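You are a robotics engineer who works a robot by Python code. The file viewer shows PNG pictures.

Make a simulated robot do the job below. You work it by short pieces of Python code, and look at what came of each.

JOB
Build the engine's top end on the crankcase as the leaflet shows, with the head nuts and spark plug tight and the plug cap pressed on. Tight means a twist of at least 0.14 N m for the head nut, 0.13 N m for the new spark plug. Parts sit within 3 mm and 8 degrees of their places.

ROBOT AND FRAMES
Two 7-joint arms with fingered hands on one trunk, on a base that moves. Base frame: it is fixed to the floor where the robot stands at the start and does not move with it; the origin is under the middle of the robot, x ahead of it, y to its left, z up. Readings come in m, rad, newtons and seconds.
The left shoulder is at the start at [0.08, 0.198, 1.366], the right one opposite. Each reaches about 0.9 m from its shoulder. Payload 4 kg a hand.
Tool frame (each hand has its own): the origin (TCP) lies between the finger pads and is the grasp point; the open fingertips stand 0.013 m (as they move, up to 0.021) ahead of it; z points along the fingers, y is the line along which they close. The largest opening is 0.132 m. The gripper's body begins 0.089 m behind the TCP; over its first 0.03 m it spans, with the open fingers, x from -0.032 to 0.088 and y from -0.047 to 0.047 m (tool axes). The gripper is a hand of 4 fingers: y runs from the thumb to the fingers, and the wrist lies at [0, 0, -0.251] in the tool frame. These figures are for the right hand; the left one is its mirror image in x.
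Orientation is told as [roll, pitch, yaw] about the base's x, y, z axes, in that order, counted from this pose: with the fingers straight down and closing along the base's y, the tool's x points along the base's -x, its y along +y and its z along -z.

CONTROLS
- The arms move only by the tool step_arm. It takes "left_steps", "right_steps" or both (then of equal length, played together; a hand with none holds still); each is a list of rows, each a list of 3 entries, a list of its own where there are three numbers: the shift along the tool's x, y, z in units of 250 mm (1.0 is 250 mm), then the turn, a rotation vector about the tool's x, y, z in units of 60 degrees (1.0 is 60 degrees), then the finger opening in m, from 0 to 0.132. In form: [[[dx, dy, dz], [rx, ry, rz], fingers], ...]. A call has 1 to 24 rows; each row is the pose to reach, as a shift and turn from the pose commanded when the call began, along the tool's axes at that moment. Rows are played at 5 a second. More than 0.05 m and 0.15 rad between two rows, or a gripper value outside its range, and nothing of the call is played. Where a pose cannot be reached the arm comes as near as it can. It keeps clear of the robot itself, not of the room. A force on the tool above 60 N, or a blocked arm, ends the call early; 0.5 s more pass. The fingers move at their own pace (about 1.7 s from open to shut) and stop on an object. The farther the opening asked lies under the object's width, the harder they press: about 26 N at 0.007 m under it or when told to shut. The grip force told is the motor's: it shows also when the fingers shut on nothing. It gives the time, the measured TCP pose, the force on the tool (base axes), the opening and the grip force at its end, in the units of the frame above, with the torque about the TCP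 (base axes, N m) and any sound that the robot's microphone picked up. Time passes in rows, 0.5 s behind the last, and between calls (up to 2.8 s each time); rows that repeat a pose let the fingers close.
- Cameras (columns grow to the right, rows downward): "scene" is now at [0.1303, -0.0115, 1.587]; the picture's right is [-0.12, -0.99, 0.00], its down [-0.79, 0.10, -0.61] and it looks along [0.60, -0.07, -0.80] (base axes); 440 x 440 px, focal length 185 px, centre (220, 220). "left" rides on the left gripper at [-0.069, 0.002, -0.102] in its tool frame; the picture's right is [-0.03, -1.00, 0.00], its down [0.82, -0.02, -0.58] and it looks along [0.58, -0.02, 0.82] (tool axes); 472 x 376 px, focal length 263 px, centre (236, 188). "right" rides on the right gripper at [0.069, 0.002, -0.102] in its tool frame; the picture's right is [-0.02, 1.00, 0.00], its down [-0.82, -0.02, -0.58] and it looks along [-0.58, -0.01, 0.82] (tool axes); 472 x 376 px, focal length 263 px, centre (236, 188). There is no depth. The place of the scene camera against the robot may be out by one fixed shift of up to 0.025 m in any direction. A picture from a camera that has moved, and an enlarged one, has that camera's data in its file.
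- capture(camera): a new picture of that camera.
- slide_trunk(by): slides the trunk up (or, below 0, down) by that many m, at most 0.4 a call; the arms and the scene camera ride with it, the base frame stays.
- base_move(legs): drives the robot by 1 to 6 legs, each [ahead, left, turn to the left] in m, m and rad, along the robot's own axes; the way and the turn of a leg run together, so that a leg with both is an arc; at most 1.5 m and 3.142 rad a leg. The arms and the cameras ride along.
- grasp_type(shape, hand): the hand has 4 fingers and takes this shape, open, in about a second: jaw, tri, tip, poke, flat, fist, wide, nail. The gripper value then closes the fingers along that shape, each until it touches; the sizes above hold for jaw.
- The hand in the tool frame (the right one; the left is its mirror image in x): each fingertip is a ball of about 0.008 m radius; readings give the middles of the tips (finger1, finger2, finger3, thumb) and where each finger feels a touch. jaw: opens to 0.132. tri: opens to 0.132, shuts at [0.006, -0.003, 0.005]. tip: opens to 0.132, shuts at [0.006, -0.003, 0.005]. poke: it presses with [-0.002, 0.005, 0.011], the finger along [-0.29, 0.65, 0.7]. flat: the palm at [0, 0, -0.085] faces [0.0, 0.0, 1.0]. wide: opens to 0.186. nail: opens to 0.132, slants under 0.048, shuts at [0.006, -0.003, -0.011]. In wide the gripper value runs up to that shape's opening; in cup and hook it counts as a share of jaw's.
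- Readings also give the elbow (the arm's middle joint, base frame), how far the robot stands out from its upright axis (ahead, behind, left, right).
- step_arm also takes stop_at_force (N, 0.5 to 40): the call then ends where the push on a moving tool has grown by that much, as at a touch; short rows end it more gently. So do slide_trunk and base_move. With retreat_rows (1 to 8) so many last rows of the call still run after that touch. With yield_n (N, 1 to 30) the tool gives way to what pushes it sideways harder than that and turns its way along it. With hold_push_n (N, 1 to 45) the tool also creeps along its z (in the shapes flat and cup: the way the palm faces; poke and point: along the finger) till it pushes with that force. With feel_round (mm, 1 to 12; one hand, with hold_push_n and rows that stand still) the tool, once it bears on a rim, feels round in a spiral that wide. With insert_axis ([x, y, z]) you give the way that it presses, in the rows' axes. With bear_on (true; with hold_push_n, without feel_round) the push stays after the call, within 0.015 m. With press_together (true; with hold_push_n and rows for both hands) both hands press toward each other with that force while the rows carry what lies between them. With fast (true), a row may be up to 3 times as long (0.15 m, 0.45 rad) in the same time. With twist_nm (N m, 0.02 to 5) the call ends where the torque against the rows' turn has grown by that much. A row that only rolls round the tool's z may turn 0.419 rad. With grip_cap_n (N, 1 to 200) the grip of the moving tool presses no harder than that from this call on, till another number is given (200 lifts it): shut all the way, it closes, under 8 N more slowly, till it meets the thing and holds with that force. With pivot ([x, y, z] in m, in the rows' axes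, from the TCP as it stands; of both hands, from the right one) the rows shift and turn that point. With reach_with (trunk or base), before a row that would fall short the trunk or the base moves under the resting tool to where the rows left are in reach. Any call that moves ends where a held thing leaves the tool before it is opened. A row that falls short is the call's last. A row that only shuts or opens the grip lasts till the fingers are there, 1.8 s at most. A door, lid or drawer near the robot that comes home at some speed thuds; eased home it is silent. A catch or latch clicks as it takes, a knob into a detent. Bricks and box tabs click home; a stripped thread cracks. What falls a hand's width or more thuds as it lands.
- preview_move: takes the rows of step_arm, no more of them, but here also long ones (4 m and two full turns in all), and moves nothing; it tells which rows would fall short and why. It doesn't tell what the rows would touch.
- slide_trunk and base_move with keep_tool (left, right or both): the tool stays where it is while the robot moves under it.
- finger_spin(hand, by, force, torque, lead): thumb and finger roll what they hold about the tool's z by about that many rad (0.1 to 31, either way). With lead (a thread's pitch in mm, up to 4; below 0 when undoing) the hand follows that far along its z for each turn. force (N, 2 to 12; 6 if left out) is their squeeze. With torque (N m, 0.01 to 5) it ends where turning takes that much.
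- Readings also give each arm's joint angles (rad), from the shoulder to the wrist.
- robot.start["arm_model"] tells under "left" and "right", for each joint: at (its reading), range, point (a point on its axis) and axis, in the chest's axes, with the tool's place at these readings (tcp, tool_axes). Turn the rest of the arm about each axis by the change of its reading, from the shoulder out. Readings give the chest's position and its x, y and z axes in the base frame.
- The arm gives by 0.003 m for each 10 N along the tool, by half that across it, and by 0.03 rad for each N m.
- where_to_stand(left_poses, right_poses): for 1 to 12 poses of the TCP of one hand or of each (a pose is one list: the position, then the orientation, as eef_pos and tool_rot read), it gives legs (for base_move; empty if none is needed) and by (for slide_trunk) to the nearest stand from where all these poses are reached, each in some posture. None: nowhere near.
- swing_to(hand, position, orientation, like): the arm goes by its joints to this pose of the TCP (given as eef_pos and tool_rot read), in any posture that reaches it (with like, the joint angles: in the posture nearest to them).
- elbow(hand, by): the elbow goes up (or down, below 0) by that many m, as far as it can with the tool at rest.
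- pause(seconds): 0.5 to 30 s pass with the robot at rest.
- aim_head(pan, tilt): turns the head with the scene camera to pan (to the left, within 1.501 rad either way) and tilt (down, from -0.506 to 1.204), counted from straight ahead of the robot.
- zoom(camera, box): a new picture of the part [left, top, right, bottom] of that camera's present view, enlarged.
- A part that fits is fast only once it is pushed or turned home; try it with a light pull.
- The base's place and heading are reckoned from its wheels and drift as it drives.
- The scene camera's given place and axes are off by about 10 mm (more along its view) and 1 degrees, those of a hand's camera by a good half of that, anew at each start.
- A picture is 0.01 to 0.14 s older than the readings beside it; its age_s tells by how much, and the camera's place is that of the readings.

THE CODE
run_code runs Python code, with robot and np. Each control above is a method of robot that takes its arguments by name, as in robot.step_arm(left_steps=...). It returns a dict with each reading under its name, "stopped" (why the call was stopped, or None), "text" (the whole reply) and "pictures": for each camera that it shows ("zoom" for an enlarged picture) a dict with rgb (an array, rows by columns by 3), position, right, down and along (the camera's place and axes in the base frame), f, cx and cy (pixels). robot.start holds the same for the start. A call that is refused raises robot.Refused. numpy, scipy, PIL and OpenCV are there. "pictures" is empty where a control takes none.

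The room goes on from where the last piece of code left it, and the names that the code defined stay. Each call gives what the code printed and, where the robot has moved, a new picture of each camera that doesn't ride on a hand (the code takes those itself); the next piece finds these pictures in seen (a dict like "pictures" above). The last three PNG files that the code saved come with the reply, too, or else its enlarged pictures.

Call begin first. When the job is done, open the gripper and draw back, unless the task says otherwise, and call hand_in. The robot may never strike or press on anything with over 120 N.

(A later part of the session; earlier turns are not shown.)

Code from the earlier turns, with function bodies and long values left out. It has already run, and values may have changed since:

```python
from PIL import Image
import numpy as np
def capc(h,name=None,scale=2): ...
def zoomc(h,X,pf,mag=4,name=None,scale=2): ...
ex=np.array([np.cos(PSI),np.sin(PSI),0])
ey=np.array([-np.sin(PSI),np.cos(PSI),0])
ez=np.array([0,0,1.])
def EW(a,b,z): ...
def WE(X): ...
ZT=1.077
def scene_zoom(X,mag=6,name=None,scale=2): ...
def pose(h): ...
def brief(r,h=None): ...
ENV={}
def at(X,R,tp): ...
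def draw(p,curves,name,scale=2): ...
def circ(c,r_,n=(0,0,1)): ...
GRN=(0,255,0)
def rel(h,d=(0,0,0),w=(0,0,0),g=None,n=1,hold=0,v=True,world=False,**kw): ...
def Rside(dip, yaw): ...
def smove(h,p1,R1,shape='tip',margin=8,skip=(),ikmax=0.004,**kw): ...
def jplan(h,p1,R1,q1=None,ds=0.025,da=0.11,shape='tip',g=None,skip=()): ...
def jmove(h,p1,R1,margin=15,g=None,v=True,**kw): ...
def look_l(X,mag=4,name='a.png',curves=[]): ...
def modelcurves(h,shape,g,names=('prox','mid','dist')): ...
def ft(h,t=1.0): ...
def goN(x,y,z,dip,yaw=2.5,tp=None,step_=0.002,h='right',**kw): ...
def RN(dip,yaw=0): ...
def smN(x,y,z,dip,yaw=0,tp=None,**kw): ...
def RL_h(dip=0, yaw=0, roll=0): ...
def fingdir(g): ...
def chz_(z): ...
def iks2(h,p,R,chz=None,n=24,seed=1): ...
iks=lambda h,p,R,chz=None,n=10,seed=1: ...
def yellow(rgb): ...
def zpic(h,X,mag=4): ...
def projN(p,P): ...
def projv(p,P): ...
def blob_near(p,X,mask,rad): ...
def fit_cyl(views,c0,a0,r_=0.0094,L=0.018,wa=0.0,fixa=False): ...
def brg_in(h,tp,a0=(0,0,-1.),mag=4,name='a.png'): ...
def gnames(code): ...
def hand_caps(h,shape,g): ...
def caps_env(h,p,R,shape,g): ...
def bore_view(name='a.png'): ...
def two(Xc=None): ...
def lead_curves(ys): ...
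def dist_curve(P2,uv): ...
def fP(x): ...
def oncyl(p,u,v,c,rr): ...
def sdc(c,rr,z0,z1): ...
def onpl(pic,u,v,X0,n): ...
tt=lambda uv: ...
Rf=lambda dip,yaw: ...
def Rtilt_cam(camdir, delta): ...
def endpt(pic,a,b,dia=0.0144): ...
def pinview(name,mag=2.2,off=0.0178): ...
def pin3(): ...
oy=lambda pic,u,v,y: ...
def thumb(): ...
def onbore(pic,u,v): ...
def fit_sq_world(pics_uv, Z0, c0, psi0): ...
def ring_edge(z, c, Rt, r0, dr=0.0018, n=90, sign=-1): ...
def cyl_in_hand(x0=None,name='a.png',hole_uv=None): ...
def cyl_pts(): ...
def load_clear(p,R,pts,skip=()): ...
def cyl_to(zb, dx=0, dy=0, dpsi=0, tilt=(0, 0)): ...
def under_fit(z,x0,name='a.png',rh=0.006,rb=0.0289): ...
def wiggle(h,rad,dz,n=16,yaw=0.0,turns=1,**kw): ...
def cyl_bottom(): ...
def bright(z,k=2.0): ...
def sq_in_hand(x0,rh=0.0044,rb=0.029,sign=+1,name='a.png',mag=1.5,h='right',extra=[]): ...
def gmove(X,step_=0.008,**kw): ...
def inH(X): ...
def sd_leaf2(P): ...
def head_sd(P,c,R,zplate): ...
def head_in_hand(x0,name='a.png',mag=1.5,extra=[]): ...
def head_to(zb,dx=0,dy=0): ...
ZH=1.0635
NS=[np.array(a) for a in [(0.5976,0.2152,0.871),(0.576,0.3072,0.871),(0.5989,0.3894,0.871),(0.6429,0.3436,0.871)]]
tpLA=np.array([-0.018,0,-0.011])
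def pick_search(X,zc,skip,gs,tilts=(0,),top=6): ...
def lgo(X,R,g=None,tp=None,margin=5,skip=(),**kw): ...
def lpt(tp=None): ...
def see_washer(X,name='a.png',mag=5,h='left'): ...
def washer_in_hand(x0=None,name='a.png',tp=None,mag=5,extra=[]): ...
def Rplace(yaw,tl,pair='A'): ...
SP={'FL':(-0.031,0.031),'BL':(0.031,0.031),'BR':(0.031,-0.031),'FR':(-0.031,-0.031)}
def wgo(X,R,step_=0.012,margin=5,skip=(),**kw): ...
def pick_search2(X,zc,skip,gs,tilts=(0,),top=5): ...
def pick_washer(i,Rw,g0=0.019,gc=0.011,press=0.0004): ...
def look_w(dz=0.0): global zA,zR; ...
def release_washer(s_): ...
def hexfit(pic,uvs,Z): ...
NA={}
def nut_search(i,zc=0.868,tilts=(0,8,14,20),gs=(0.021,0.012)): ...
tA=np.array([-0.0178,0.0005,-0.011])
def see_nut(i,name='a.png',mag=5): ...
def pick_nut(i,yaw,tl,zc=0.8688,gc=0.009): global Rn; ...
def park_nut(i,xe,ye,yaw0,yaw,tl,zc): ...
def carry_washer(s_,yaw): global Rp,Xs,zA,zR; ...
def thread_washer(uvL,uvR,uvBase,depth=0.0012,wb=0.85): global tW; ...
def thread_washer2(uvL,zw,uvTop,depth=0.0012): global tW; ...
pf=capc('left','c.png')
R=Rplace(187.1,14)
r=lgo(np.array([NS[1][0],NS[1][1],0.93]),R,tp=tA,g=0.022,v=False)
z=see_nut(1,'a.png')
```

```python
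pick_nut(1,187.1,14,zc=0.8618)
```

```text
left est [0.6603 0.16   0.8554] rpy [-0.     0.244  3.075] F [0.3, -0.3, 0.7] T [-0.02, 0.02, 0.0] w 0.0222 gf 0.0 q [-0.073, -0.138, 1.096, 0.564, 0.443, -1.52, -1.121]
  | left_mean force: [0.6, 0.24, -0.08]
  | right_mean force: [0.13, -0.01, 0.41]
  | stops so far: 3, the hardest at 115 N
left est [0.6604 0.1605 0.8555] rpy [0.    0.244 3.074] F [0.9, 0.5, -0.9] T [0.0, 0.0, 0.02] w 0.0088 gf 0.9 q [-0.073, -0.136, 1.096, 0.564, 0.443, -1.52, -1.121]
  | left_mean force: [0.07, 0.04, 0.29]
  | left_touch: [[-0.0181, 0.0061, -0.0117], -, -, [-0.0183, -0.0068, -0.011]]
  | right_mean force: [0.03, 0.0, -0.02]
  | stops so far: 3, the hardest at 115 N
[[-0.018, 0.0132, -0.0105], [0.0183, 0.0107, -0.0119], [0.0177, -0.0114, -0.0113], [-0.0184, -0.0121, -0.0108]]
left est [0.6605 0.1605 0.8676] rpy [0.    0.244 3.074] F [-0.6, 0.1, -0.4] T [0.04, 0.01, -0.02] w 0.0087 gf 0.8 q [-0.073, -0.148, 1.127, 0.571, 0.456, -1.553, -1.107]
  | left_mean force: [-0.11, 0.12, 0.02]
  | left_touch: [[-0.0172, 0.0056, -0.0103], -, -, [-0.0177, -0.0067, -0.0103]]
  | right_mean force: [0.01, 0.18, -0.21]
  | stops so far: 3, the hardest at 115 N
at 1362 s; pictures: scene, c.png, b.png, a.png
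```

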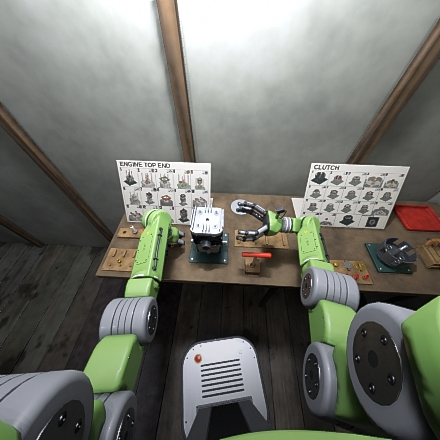

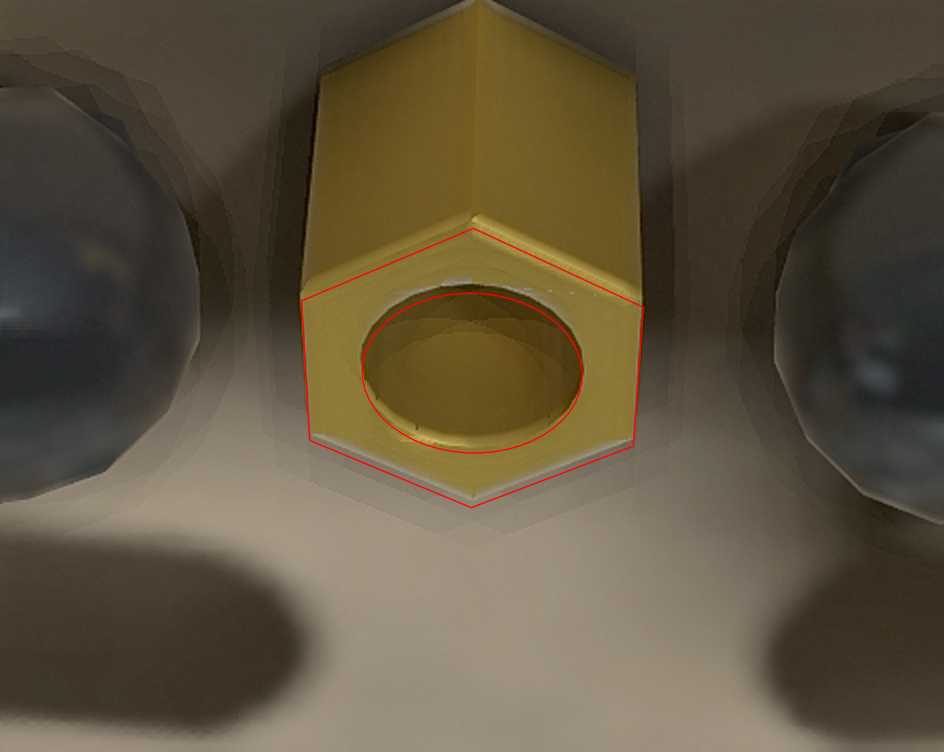

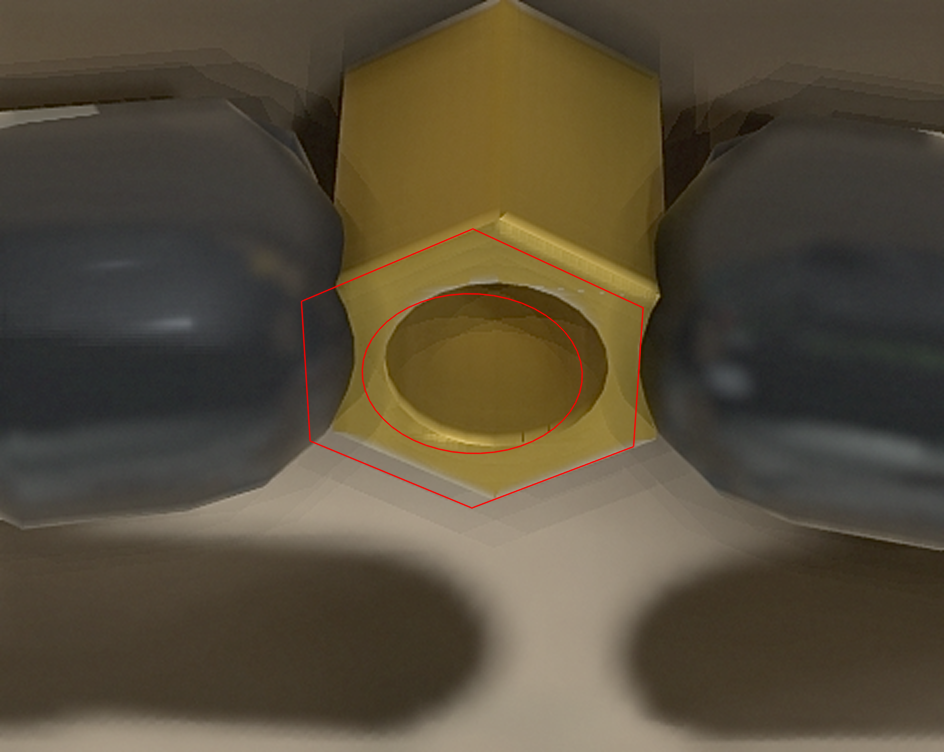

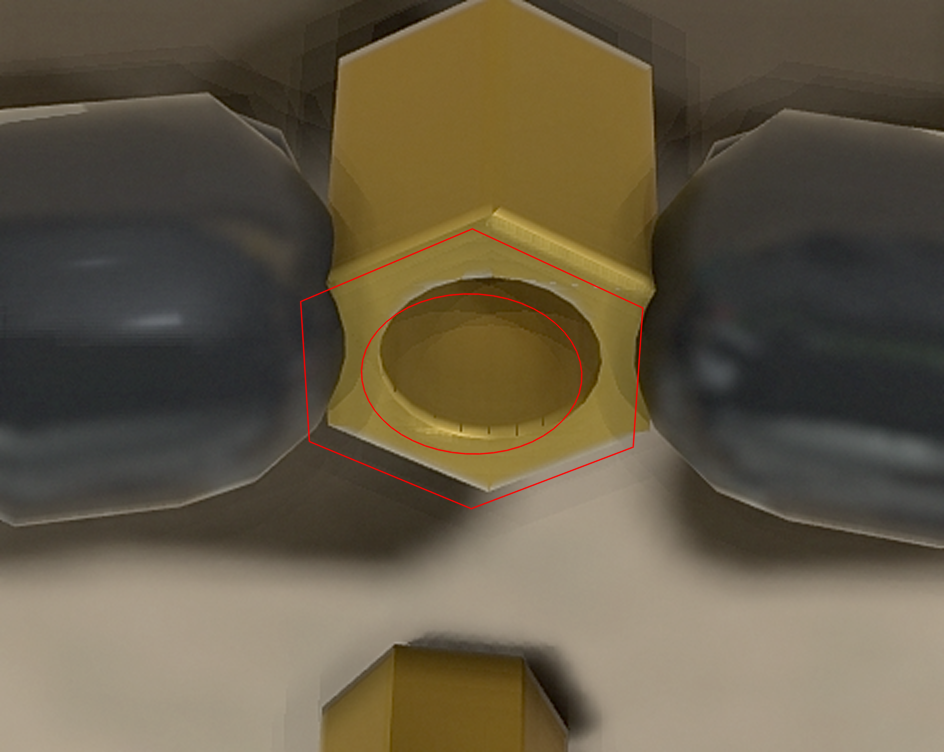

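```python
del ENV['n2']
Rp=Rn.copy()
tN=tA.copy()
def ngo(X,R,step_=0.012,margin=5,skip=(),**kw):
    r=smove('left',at(X,R,tN),R,'nail',margin=margin,skip=skip,step_=step_,astep=0.08,v=False,**kw)
    print(np.round(WE(lpt(tN)),4),r['left_gripper_width'],r['left_grip_force'],r.get('left_touch'),r['left_force']);return r
X0=lpt(tN)
ngo(X0+ez*0.05,Rp,0.008,margin=2)
Rp=Rplace(180,14)
ngo(EW(-0.015,0.17,1.125),Rp,0.015)
ngo(EW(*SP['FL'],1.125),Rp)
ngo(EW(*SP['FL'],ZT+0.012+0.006),Rp,0.005,hold=1,margin=3)
Xs=EW(*SP['FL'],ZT)
zA=zpic('left',Xs+ez*0.009,4);draw(bright(zA,1.3),[(circ(Xs,0.003),GRN)],'a.png')
zR=zpic('right',Xs+ez*0.006,6);draw(bright(zR,1.5),[(circ(Xs,0.003),GRN)],'b.png')
```

```text
[-0.0149  0.1671  0.9238] 0.0087 0.5 [[-0.0184, 0.0056, -0.0113], None, None, [-0.0182, -0.0071, -0.0101]] [0.0, -0.5, -0.7]
[-0.0145  0.1711  1.1248] 0.0087 0.5 [[-0.0183, 0.0073, -0.0106], None, None, [-0.018, -0.0066, -0.0091]] [0.2, 0.1, -0.5]
[-0.03    0.0302  1.125 ] 0.0087 0.7 [[-0.0178, 0.0073, -0.0112], None, None, [-0.018, -0.0057, -0.0101]] [0.0, 0.0, -0.6]
[-0.0311  0.0311  1.0951] 0.0087 0.2 [[-0.0184, 0.0071, -0.0106], None, None, [-0.0176, -0.0056, -0.0097]] [1.1, -0.6, 1.0]
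at 1372 s; pictures: scene, a.png, b.png
```

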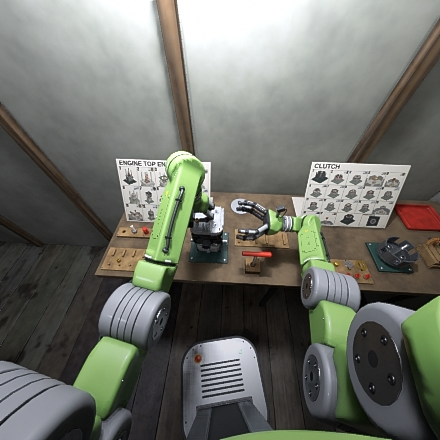

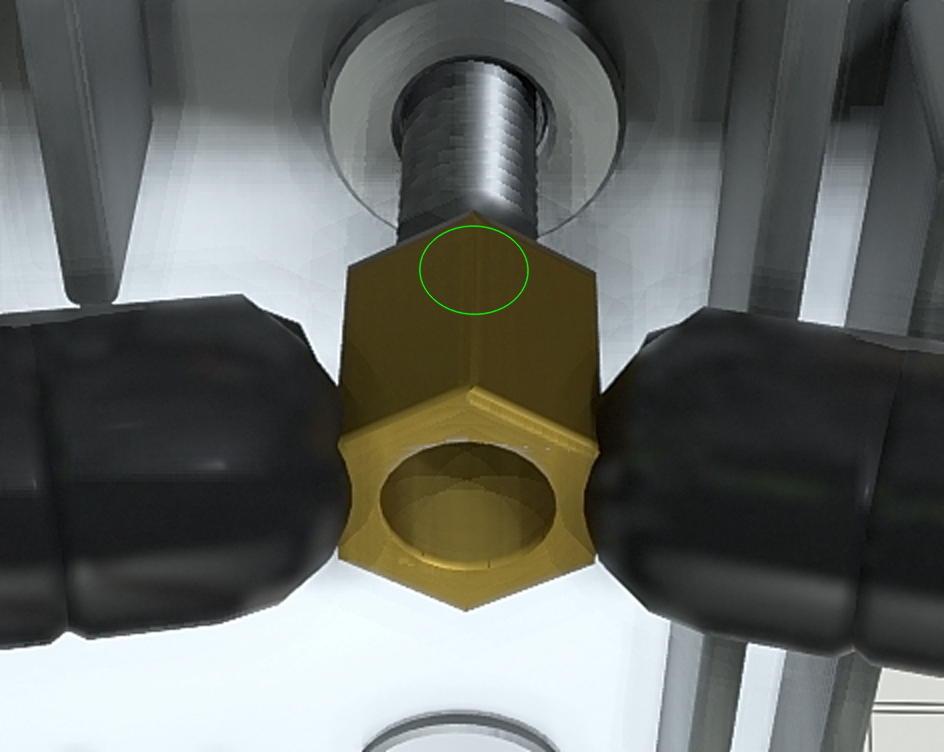

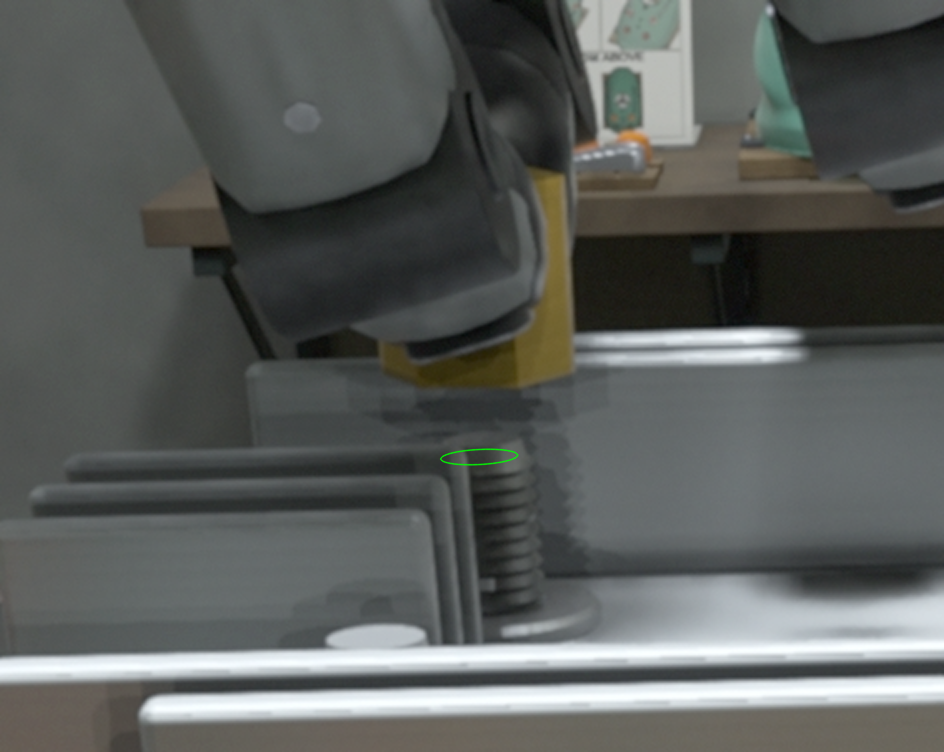

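```python
def look_n(dz=0.009):
    global zA,zR
    zA=zpic('left',Xs+ez*dz,4);draw(bright(zA,1.3),[(circ(Xs,0.003),GRN)],'a.png')
    zR=zpic('right',Xs+ez*(dz-0.003),6);draw(bright(zR,1.5),[(circ(Xs,0.003),GRN)],'b.png')
r=rel('left',-ey*0.0002-ez*0.007,n=10,world=True,hold=2,stop_at_force=2.5)
print(WE(lpt(tN)))
look_n(0.006)
```

```text
left est [0.6196 0.0263 1.0831] rpy [-0.003  0.243  2.953] F [0.0, -0.9, 0.6] T [0.0, 0.01, -0.02] w 0.0087 gf 0.0 q [-0.38, -0.206, 1.62, 0.625, 0.759, -2.255, -0.583]
STOPPED: stopped in row 10 (left hand): the held thing left the tool; the commanded pose is now the measured one
  | stops so far: 3, the hardest at 115 N
  | stopped in row 10 (left hand): the held thing left the tool; the commanded pose is now the measured one
[-0.0299  0.03    1.0895]
at 1375 s; pictures: scene, a.png, b.png
```

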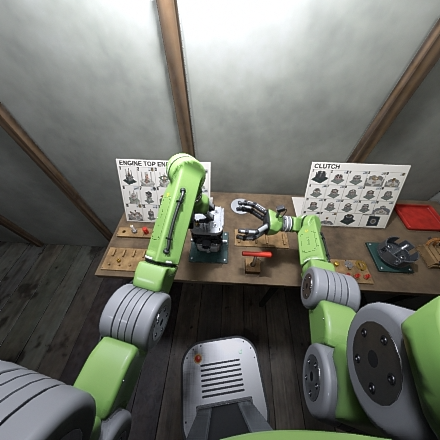

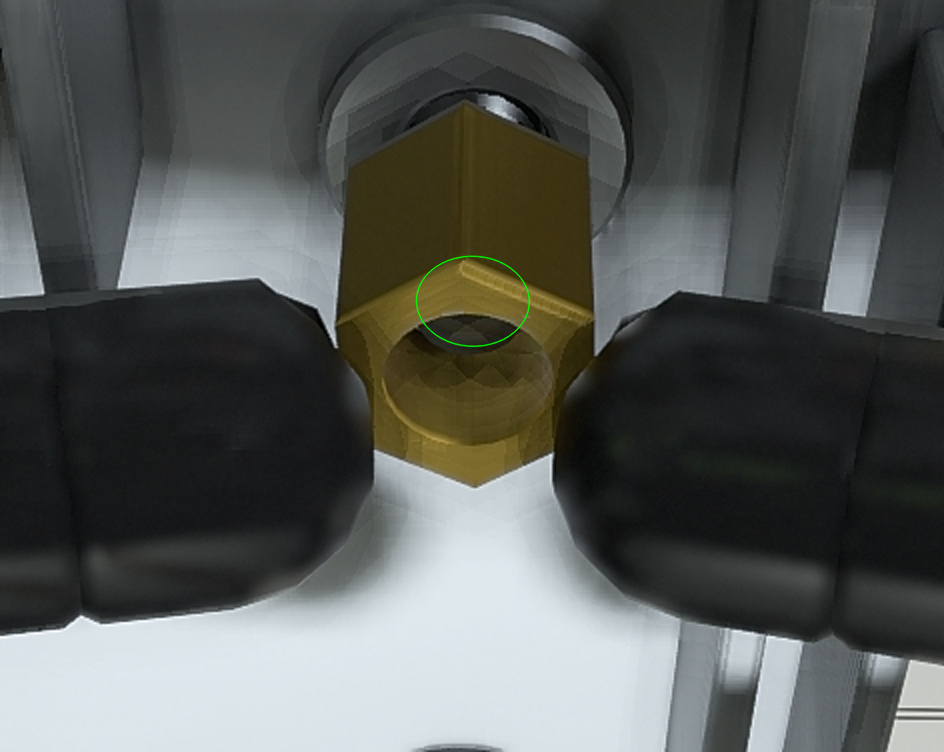

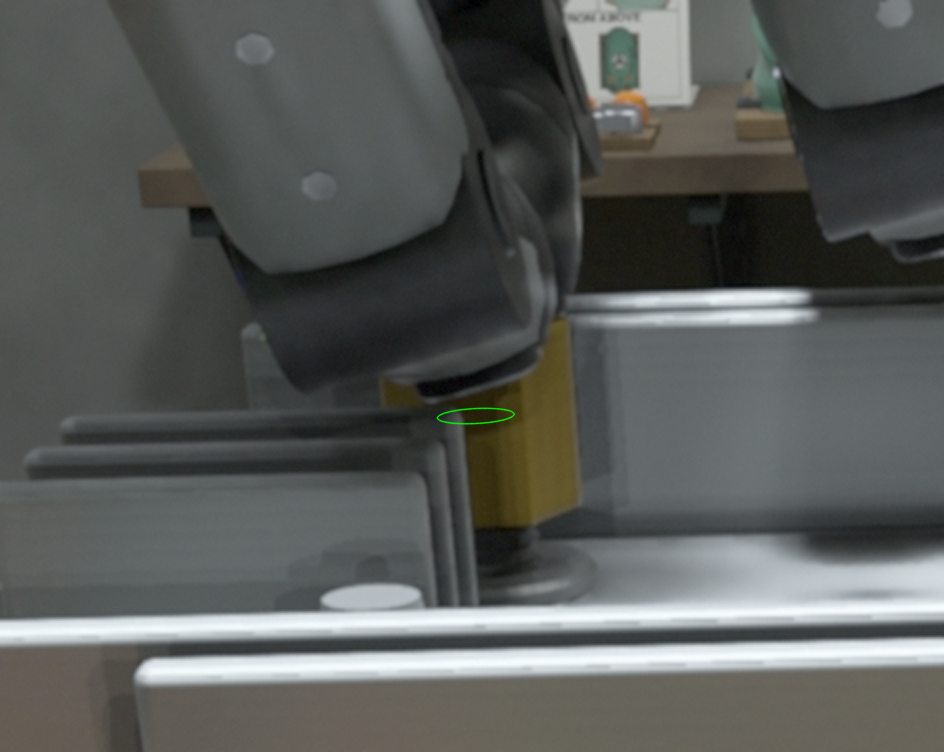

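```python
r=rel('left',[0,0,0.035],n=5,world=True,g=0.022,hold=1,v=False)
ENV['nFL']=sdc(EW(*SP['FL'],1.08),0.0078,1.06,1.0835)
look_n(0.002)
r=lgo(EW(-0.015,0.17,1.125),Rp,tp=tA,g=0.022,v=False)
nut_search(3,zc=0.862)
R=Rplace(210,14)
r=lgo(np.array([NS[3][0],NS[3][1],0.93]),R,tp=tA,g=0.022,v=False)
z=see_nut(3,'c.png')
```

```text
[(270.0, 0, 36.1, 'n1'), (270.0, 8, 40.0, 'n1'), (270.0, 14, 43.1, 'n1'), (270.0, 20, 18.6, 'wBL')]
   [(330.0, 0, 29.9, 'block'), (330.0, 8, 33.7, 'block'), (330.0, 14, 36.4, 'block'), (330.0, 20, 38.8, 'block')]
   [(30.0, 0, 35.7, 'n1'), (30.0, 8, 40.9, 'block'), (30.0, 14, 38.4, 'block'), (30.0, 20, 35.9, 'block')]
   [(90.0, 0, 49.6, 'n1'), (90.0, 8, 46.2, 'n1'), (90.0, 14, 43.6, 'n1'), (90.0, 20, 37.1, 'block')]
   [(150.0, 0, 42.6, 'block'), (150.0, 8, 40.2, 'block'), (150.0, 14, 38.2, 'block'), (150.0, 20, 35.8, 'block')]
   [(210.0, 0, 29.9, 'block'), (210.0, 8, 33.7, 'block'), (210.0, 14, 36.4, 'block'), (210.0, 20, 38.8, 'block')]
at 1380 s; pictures: scene, a.png, b.png, c.png
```

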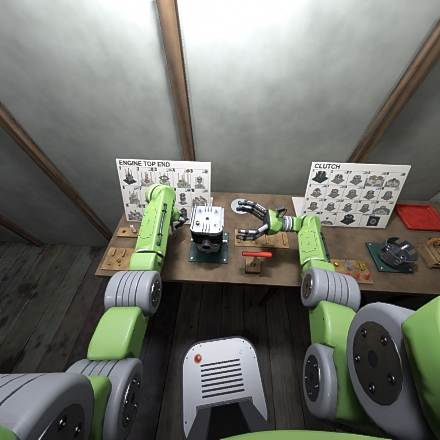

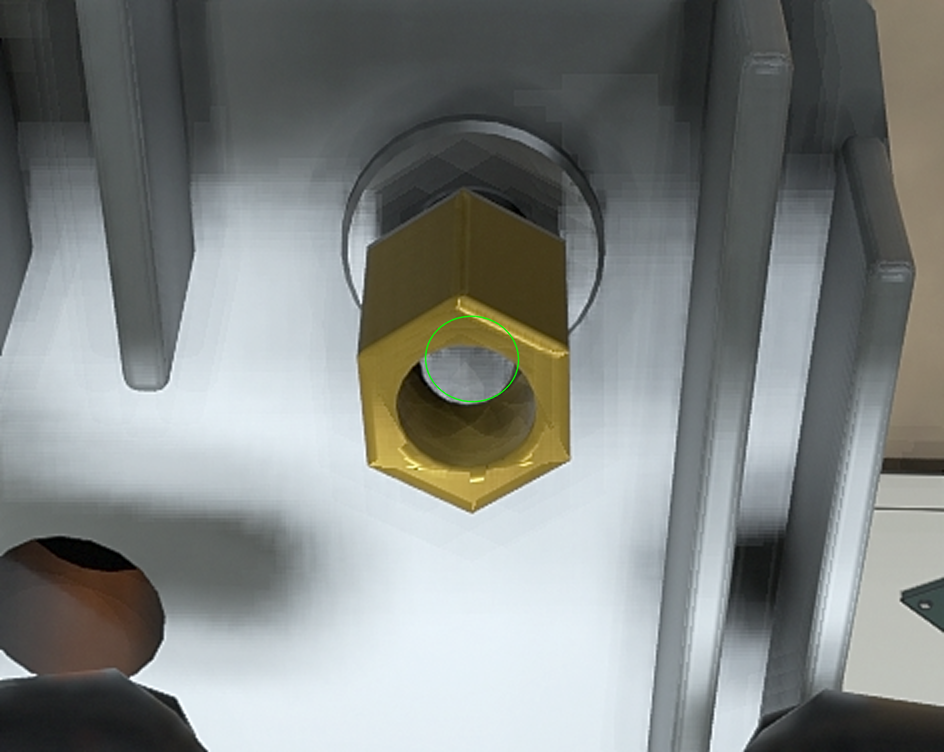

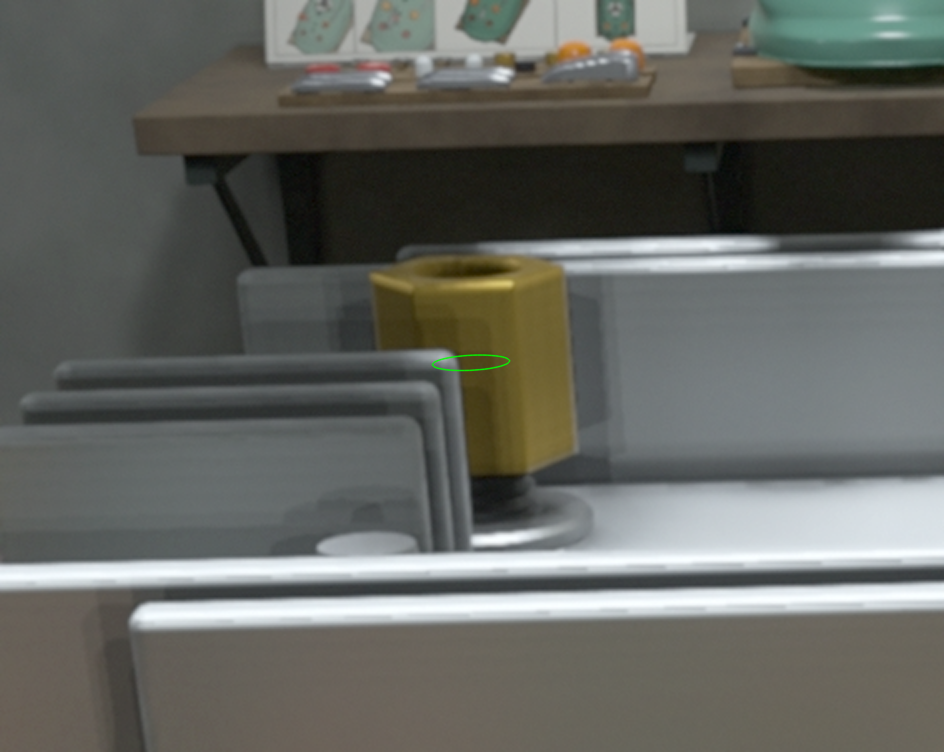

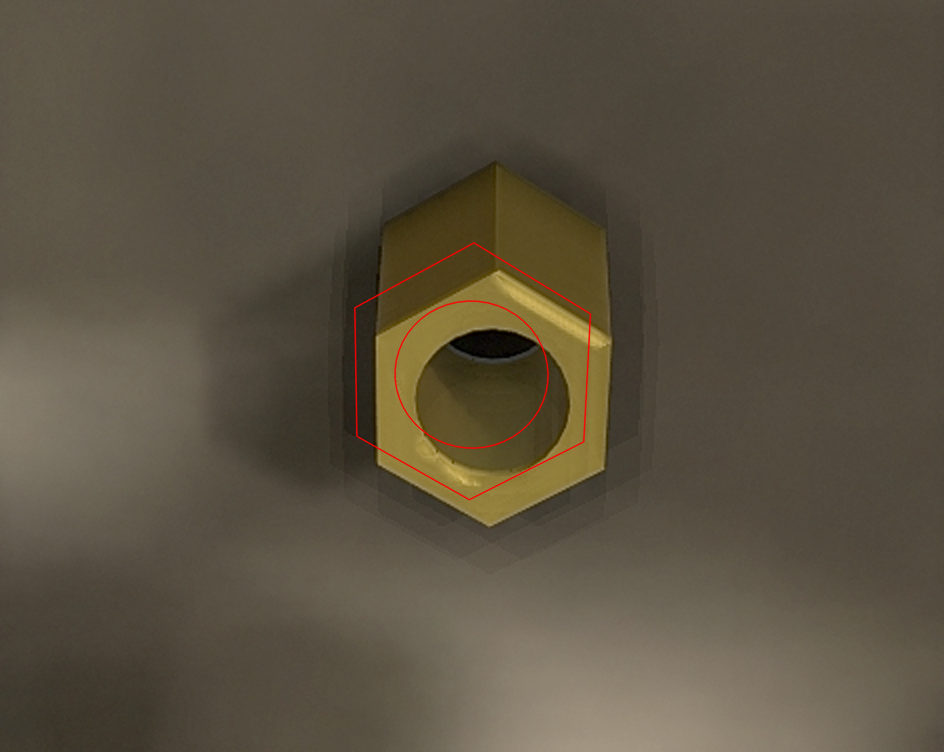

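```python
c,a=hexfit(z,[(496,270),(611,343),(605,469),(490,527),(377,464),(377,336)],0.864)
NS[3]=c;NA[3]=a
pick_nut(3,210,14,zc=0.8614,gc=0.0085)
```

```text
centre [0.0399 0.1714 0.864 ] R 0.0076 corner angle (E, deg) -30.0
left est [0.7142 0.1619 0.855 ] rpy [-0.     0.244 -2.807] F [0.0, 0.1, -0.3] T [-0.03, 0.01, -0.02] w 0.021 gf 0.1 q [-0.11, 0.197, 0.843, 0.456, 0.332, -1.517, -0.658]
  | left_mean force: [0.05, 0.09, -0.36]
  | right_mean force: [-0.03, 0.23, -0.35]
  | stops so far: 3, the hardest at 115 N
left est [0.7145 0.1616 0.8551] rpy [-0.     0.244 -2.805] F [0.0, 0.3, 0.5] T [0.02, 0.0, -0.01] w 0.0086 gf 0.3 q [-0.11, 0.197, 0.843, 0.456, 0.333, -1.518, -0.658]
  | left_mean force: [0.14, -0.05, 0.28]
  | left_touch: [[-0.0176, 0.0078, -0.0106], -, -, [-0.0182, -0.0061, -0.0103]]
  | right_mean force: [0.06, -0.17, -0.2]
  | stops so far: 3, the hardest at 115 N
[[-0.0176, 0.0123, -0.0103], [0.0179, 0.0111, -0.0121], [0.0179, -0.0105, -0.0114], [-0.0178, -0.0128, -0.0106]]
left est [0.7145 0.162  0.8674] rpy [-0.     0.244 -2.804] F [-0.3, 1.0, -0.3] T [0.0, -0.01, 0.0] w 0.0086 gf 0.9 q [-0.106, 0.178, 0.885, 0.466, 0.349, -1.557, -0.648]
  | left_mean force: [0.01, 0.04, -0.45]
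  | left_touch: [[-0.0183, 0.0065, -0.0112], -, -, [-0.0179, -0.0056, -0.0096]]
  | right_mean force: [0.11, 0.06, 0.05]
  | stops so far: 3, the hardest at 115 N
at 1389 s; pictures: scene, c.png, b.png, a.png
```

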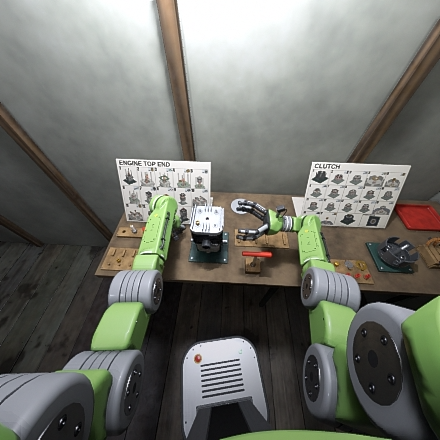

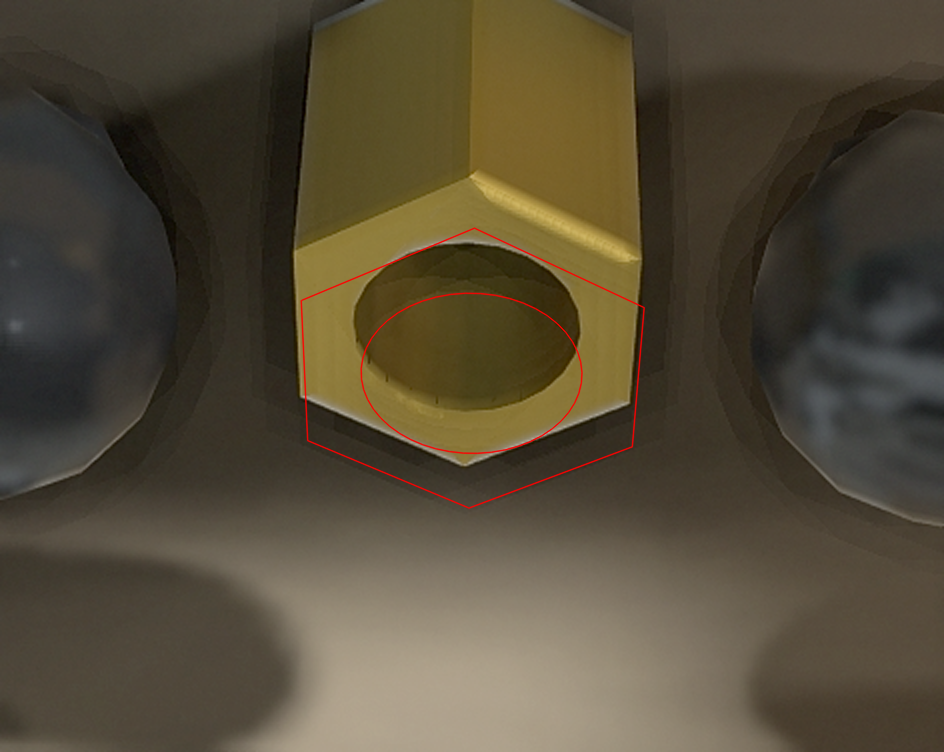

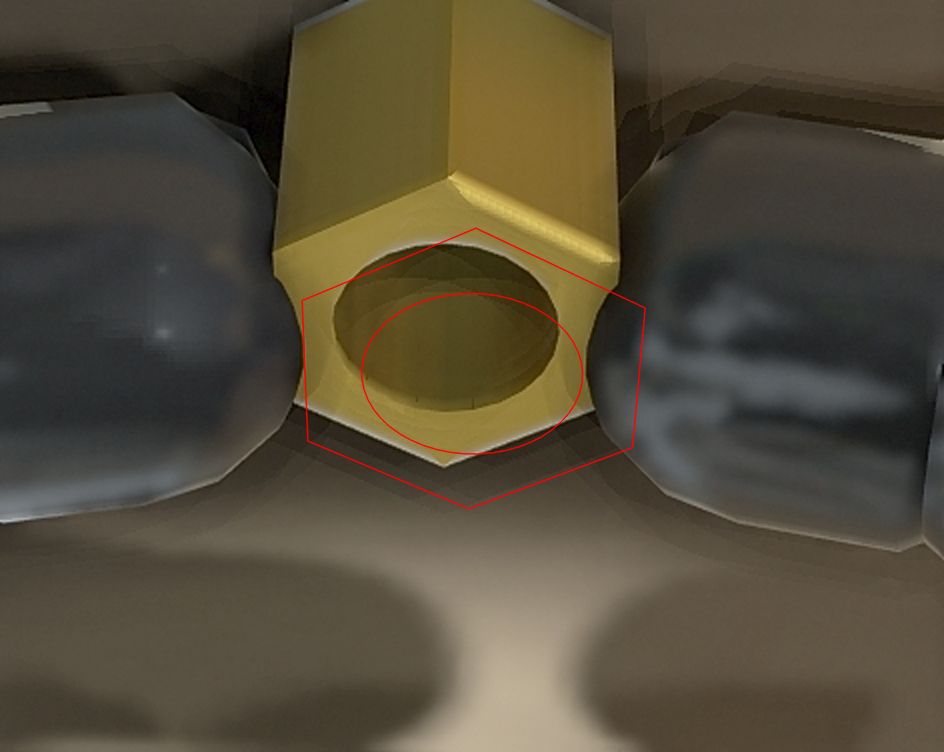

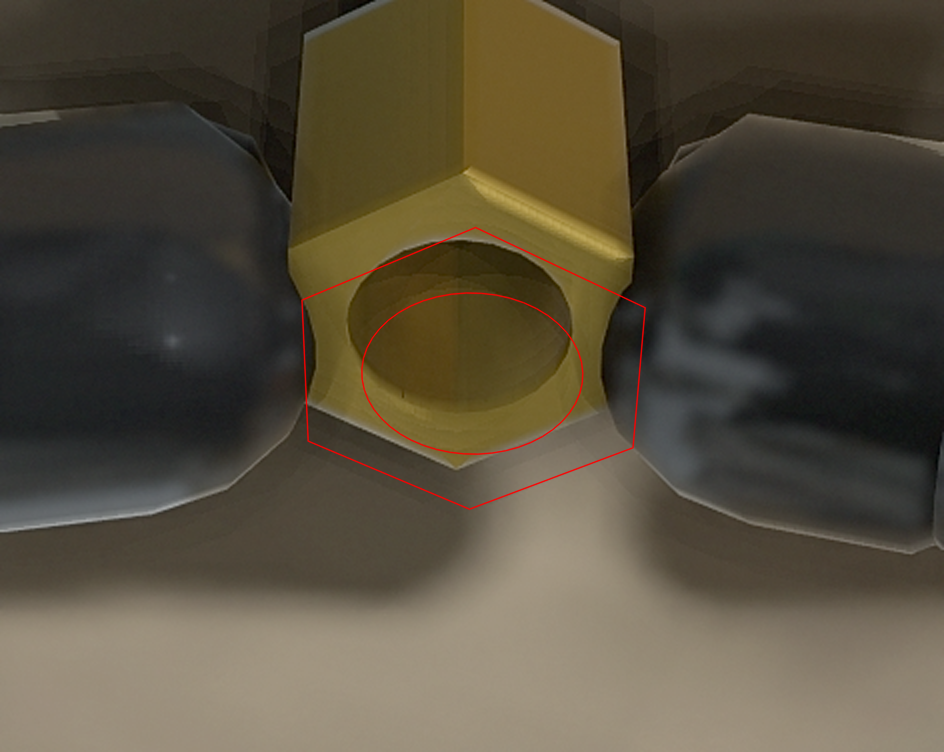

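```python
del ENV['n4']
def carry_nut(s_,off=(0,0)):
    global Rp,Xs
    p,R=pose('left');X0=lpt(tN)
    ngo(X0+ez*0.045,R,0.008,margin=1)
    Rp=Rplace(180,14)
    ngo(EW(-0.015,0.17,0.95),Rp,0.015)
    ngo(EW(-0.015,0.17,1.125),Rp,0.015)
    a,b=SP[s_][0]+off[0],SP[s_][1]+off[1]
    ngo(EW(a,b,1.125),Rp)
    ngo(EW(a,b,ZT+0.018),Rp,0.005,hold=1,margin=3)
    Xs=EW(*SP[s_],ZT);look_n()
carry_nut('BL',(0.002,0))
```

```text
[0.0408 0.1714 0.9188] 0.0083 1.5 [[-0.0173, 0.0065, -0.0107], None, None, [-0.0183, -0.0053, -0.0106]] [0.4, 0.2, -0.1]
[-0.0151  0.1707  0.9499] 0.0087 1.3 [[-0.0183, 0.0066, -0.0106], None, None, [-0.0176, -0.0056, -0.0106]] [0.6, 0.2, -0.3]
[-0.015   0.1698  1.1258] 0.0087 2.2 [[-0.0175, 0.0075, -0.0105], None, None, [-0.0184, -0.0055, -0.0107]] [0.2, 0.0, 0.0]
[0.0329 0.0314 1.1241] 0.0087 2.2 [[-0.0181, 0.0066, -0.0108], None, None, [-0.0179, -0.0062, -0.011]] [0.3, -0.3, 0.2]
[0.0327 0.0315 1.0958] 0.0087 1.7 [[-0.018, 0.0068, -0.011], None, None, [-0.0179, -0.006, -0.0106]] [0.0, -0.1, -0.1]
at 1400 s; pictures: scene, a.png, b.png
```

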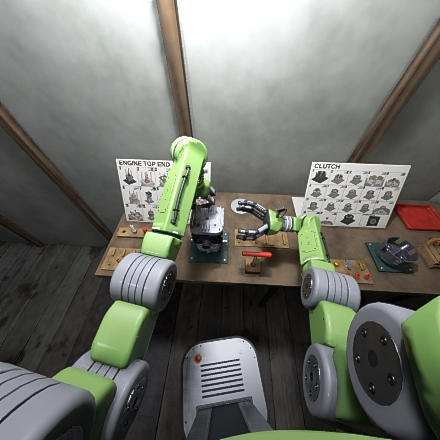

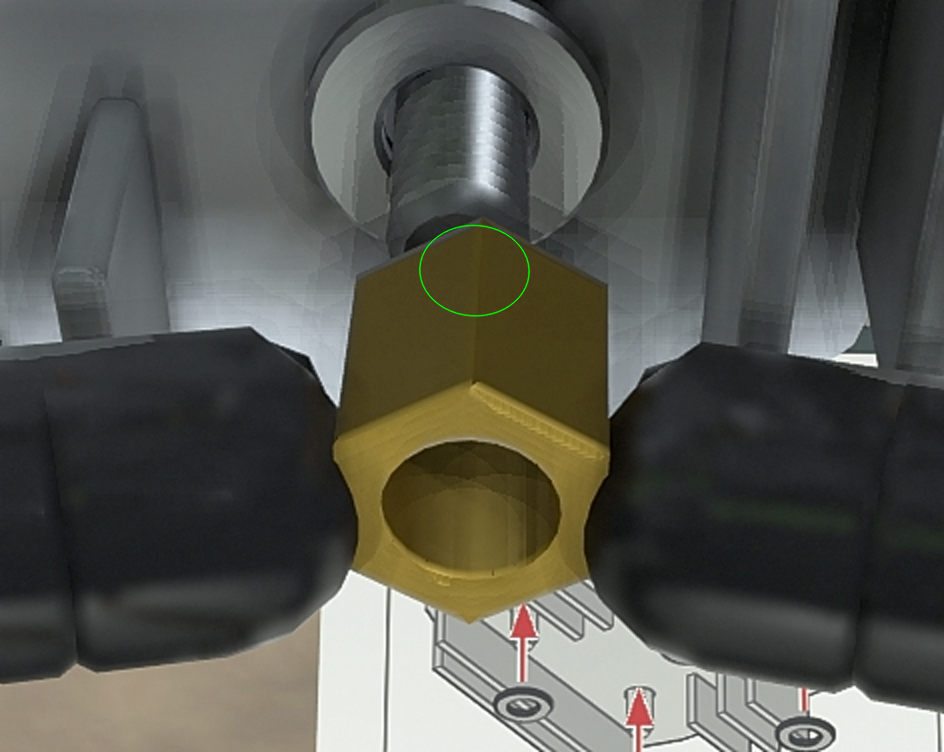

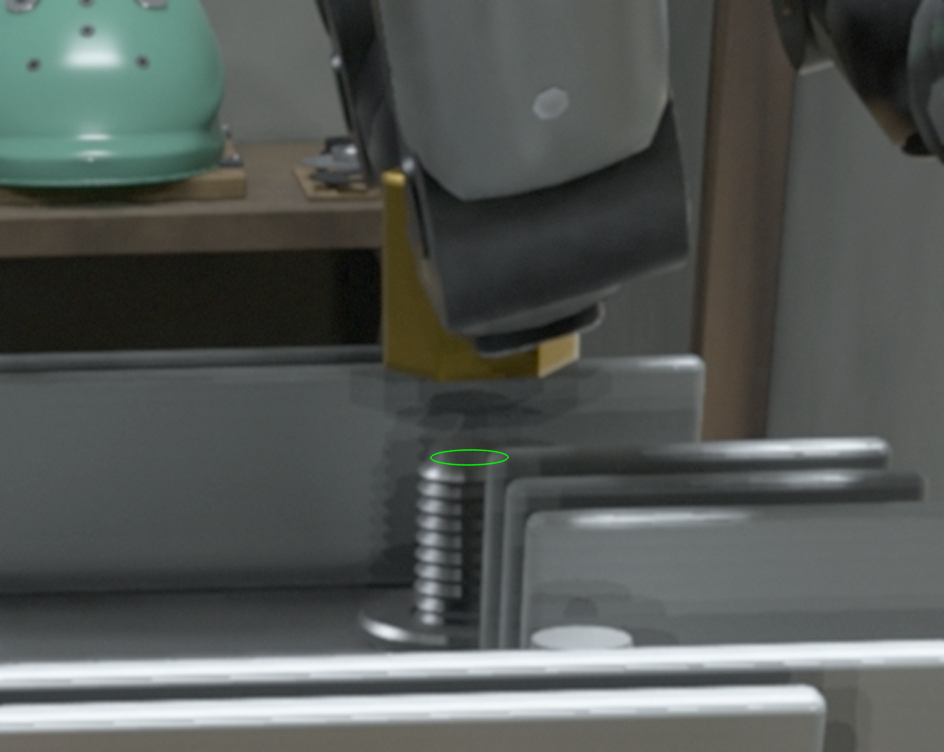

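```python
r=rel('left',-ey*0.0012-ex*0.0007-ez*0.0035,n=5,world=True,hold=2,stop_at_force=2.5)
print(WE(lpt(tN)))
look_n(0.008)
```

```text
left est [0.6808 0.0149 1.086 ] rpy [-0.003  0.243  2.95 ] F [-0.1, -0.3, -0.2] T [-0.01, -0.02, 0.0] w 0.0087 gf 1.5 q [-0.356, 0.15, 1.403, 0.417, 0.7, -2.149, -0.672]
  | left_mean force: [-0.4, 0.29, -0.62]
  | left_touch: [[-0.0173, 0.0066, -0.0111], -, -, [-0.0179, -0.0062, -0.0108]]
  | right_mean force: [0.12, -0.12, 0.18]
  | stops so far: 3, the hardest at 115 N
[0.0324 0.0304 1.0924]
at 1402 s; pictures: scene, a.png, b.png
```

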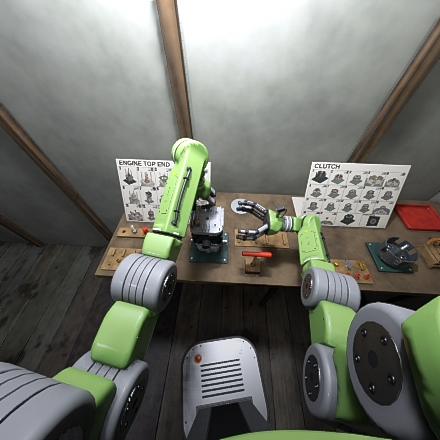

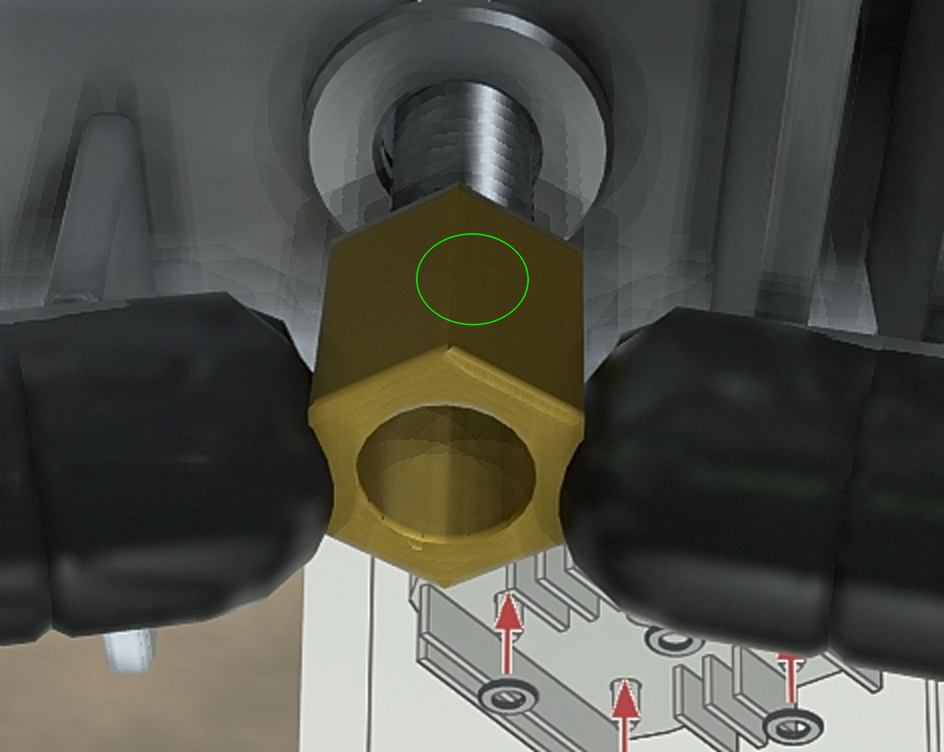

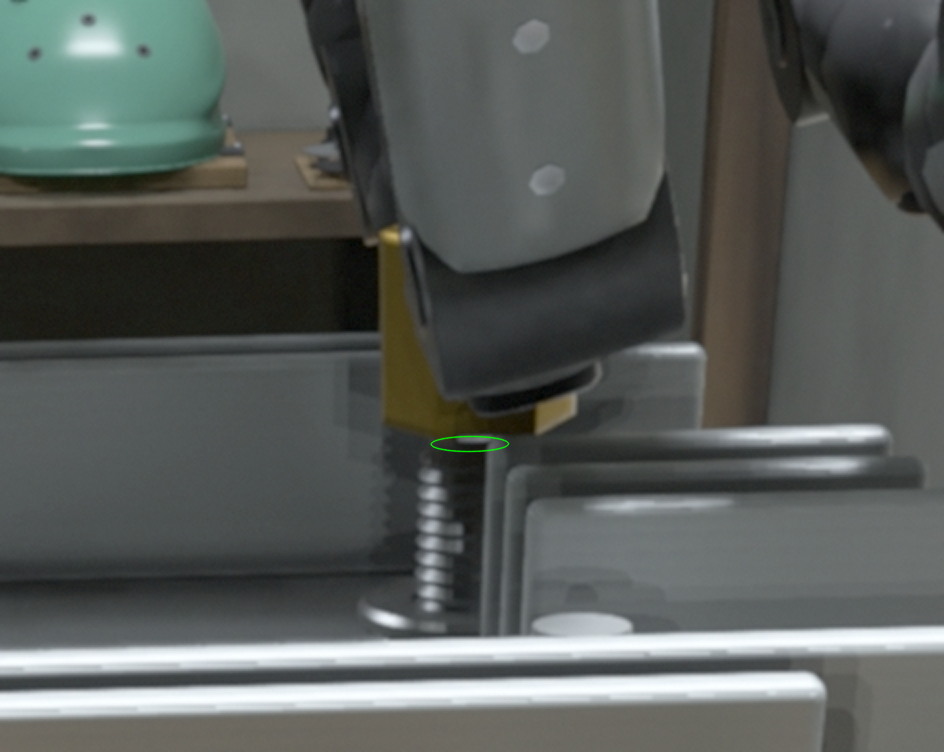

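```python
r=rel('left',ey*0.0002-ex*0.0008,n=2,world=True,hold=1,v=False)
r=rel('left',-ez*0.0028,n=5,world=True,hold=2,stop_at_force=2.5)
print(WE(lpt(tN)))
look_n(0.006)
```

```text
left est [0.6792 0.0159 1.0829] rpy [-0.006  0.242  2.95 ] F [1.2, -1.3, 0.8] T [0.01, -0.02, 0.03] w 0.0084 gf 0.1 q [-0.356, 0.136, 1.41, 0.424, 0.698, -2.147, -0.674]
STOPPED: stopped in row 7 (left hand): the held thing left the tool; the commanded pose is now the measured one
  | left_mean force: [0.08, -1.06, -0.21]
  | left_touch: [[-0.0203, 0.0067, -0.0054], -, -, -]
  | right_mean force: [-0.14, -0.69, -0.22]
  | stops so far: 3, the hardest at 115 N
  | stopped in row 7 (left hand): the held thing left the tool; the commanded pose is now the measured one
[0.0306 0.0311 1.0893]
at 1404 s; pictures: scene, a.png, b.png
```

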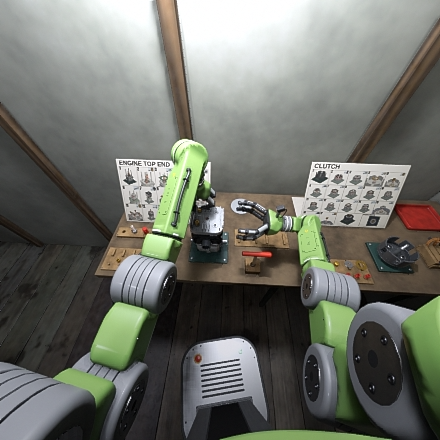

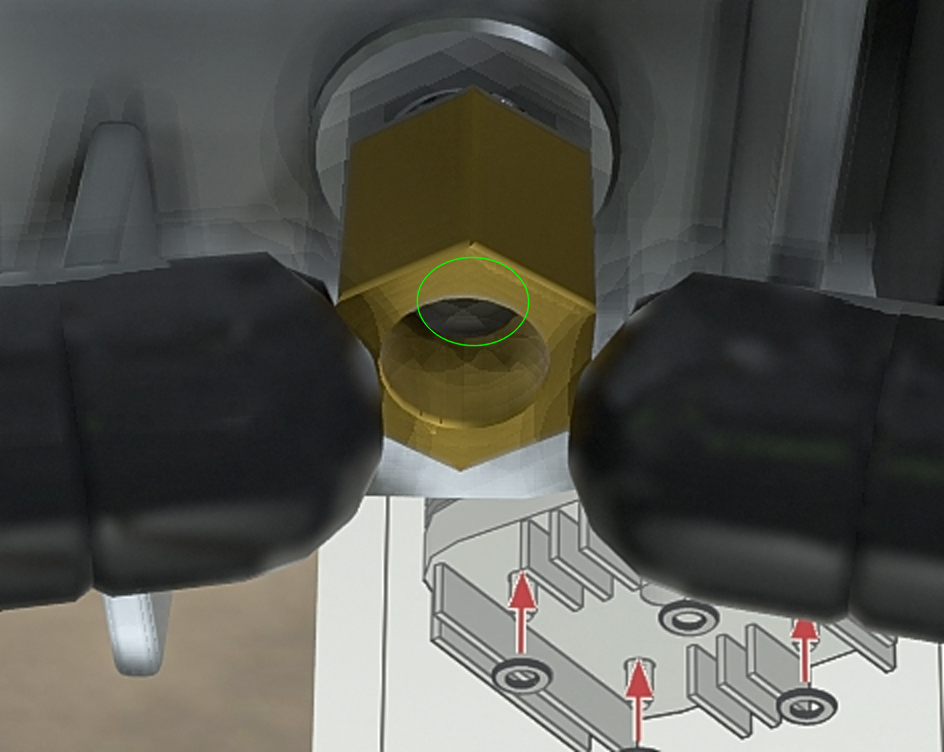

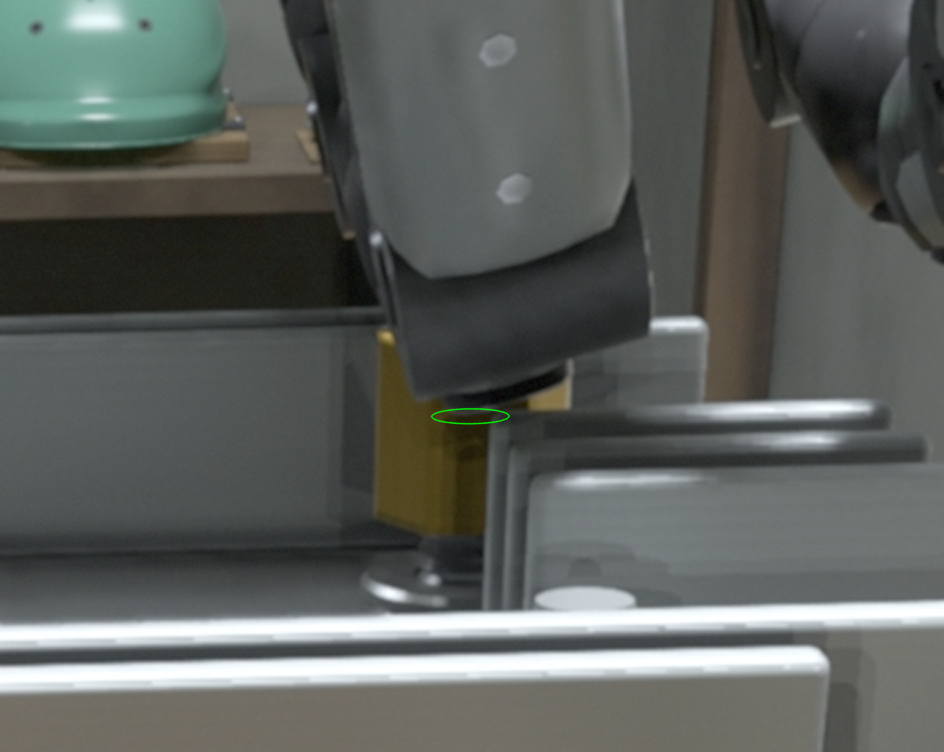

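```python
def leave_nut(s_):
    r=rel('left',[0,0,0.035],n=5,world=True,g=0.022,hold=1,v=False)
    ENV['n'+s_]=sdc(EW(*SP[s_],1.08),0.0078,1.06,1.0835)
    look_n(0.002)
    r=lgo(EW(-0.015,0.17,1.125),Rp,tp=tA,g=0.022,v=False)
leave_nut('BL')
R=Rplace(190,14)
r=lgo(np.array([NS[0][0],NS[0][1],0.925]),R,tp=tA,g=0.022,v=False)
NA[0]=0
z=see_nut(0,'c.png')
```

```text
at 1410 s; pictures: scene, a.png, b.png, c.png
```

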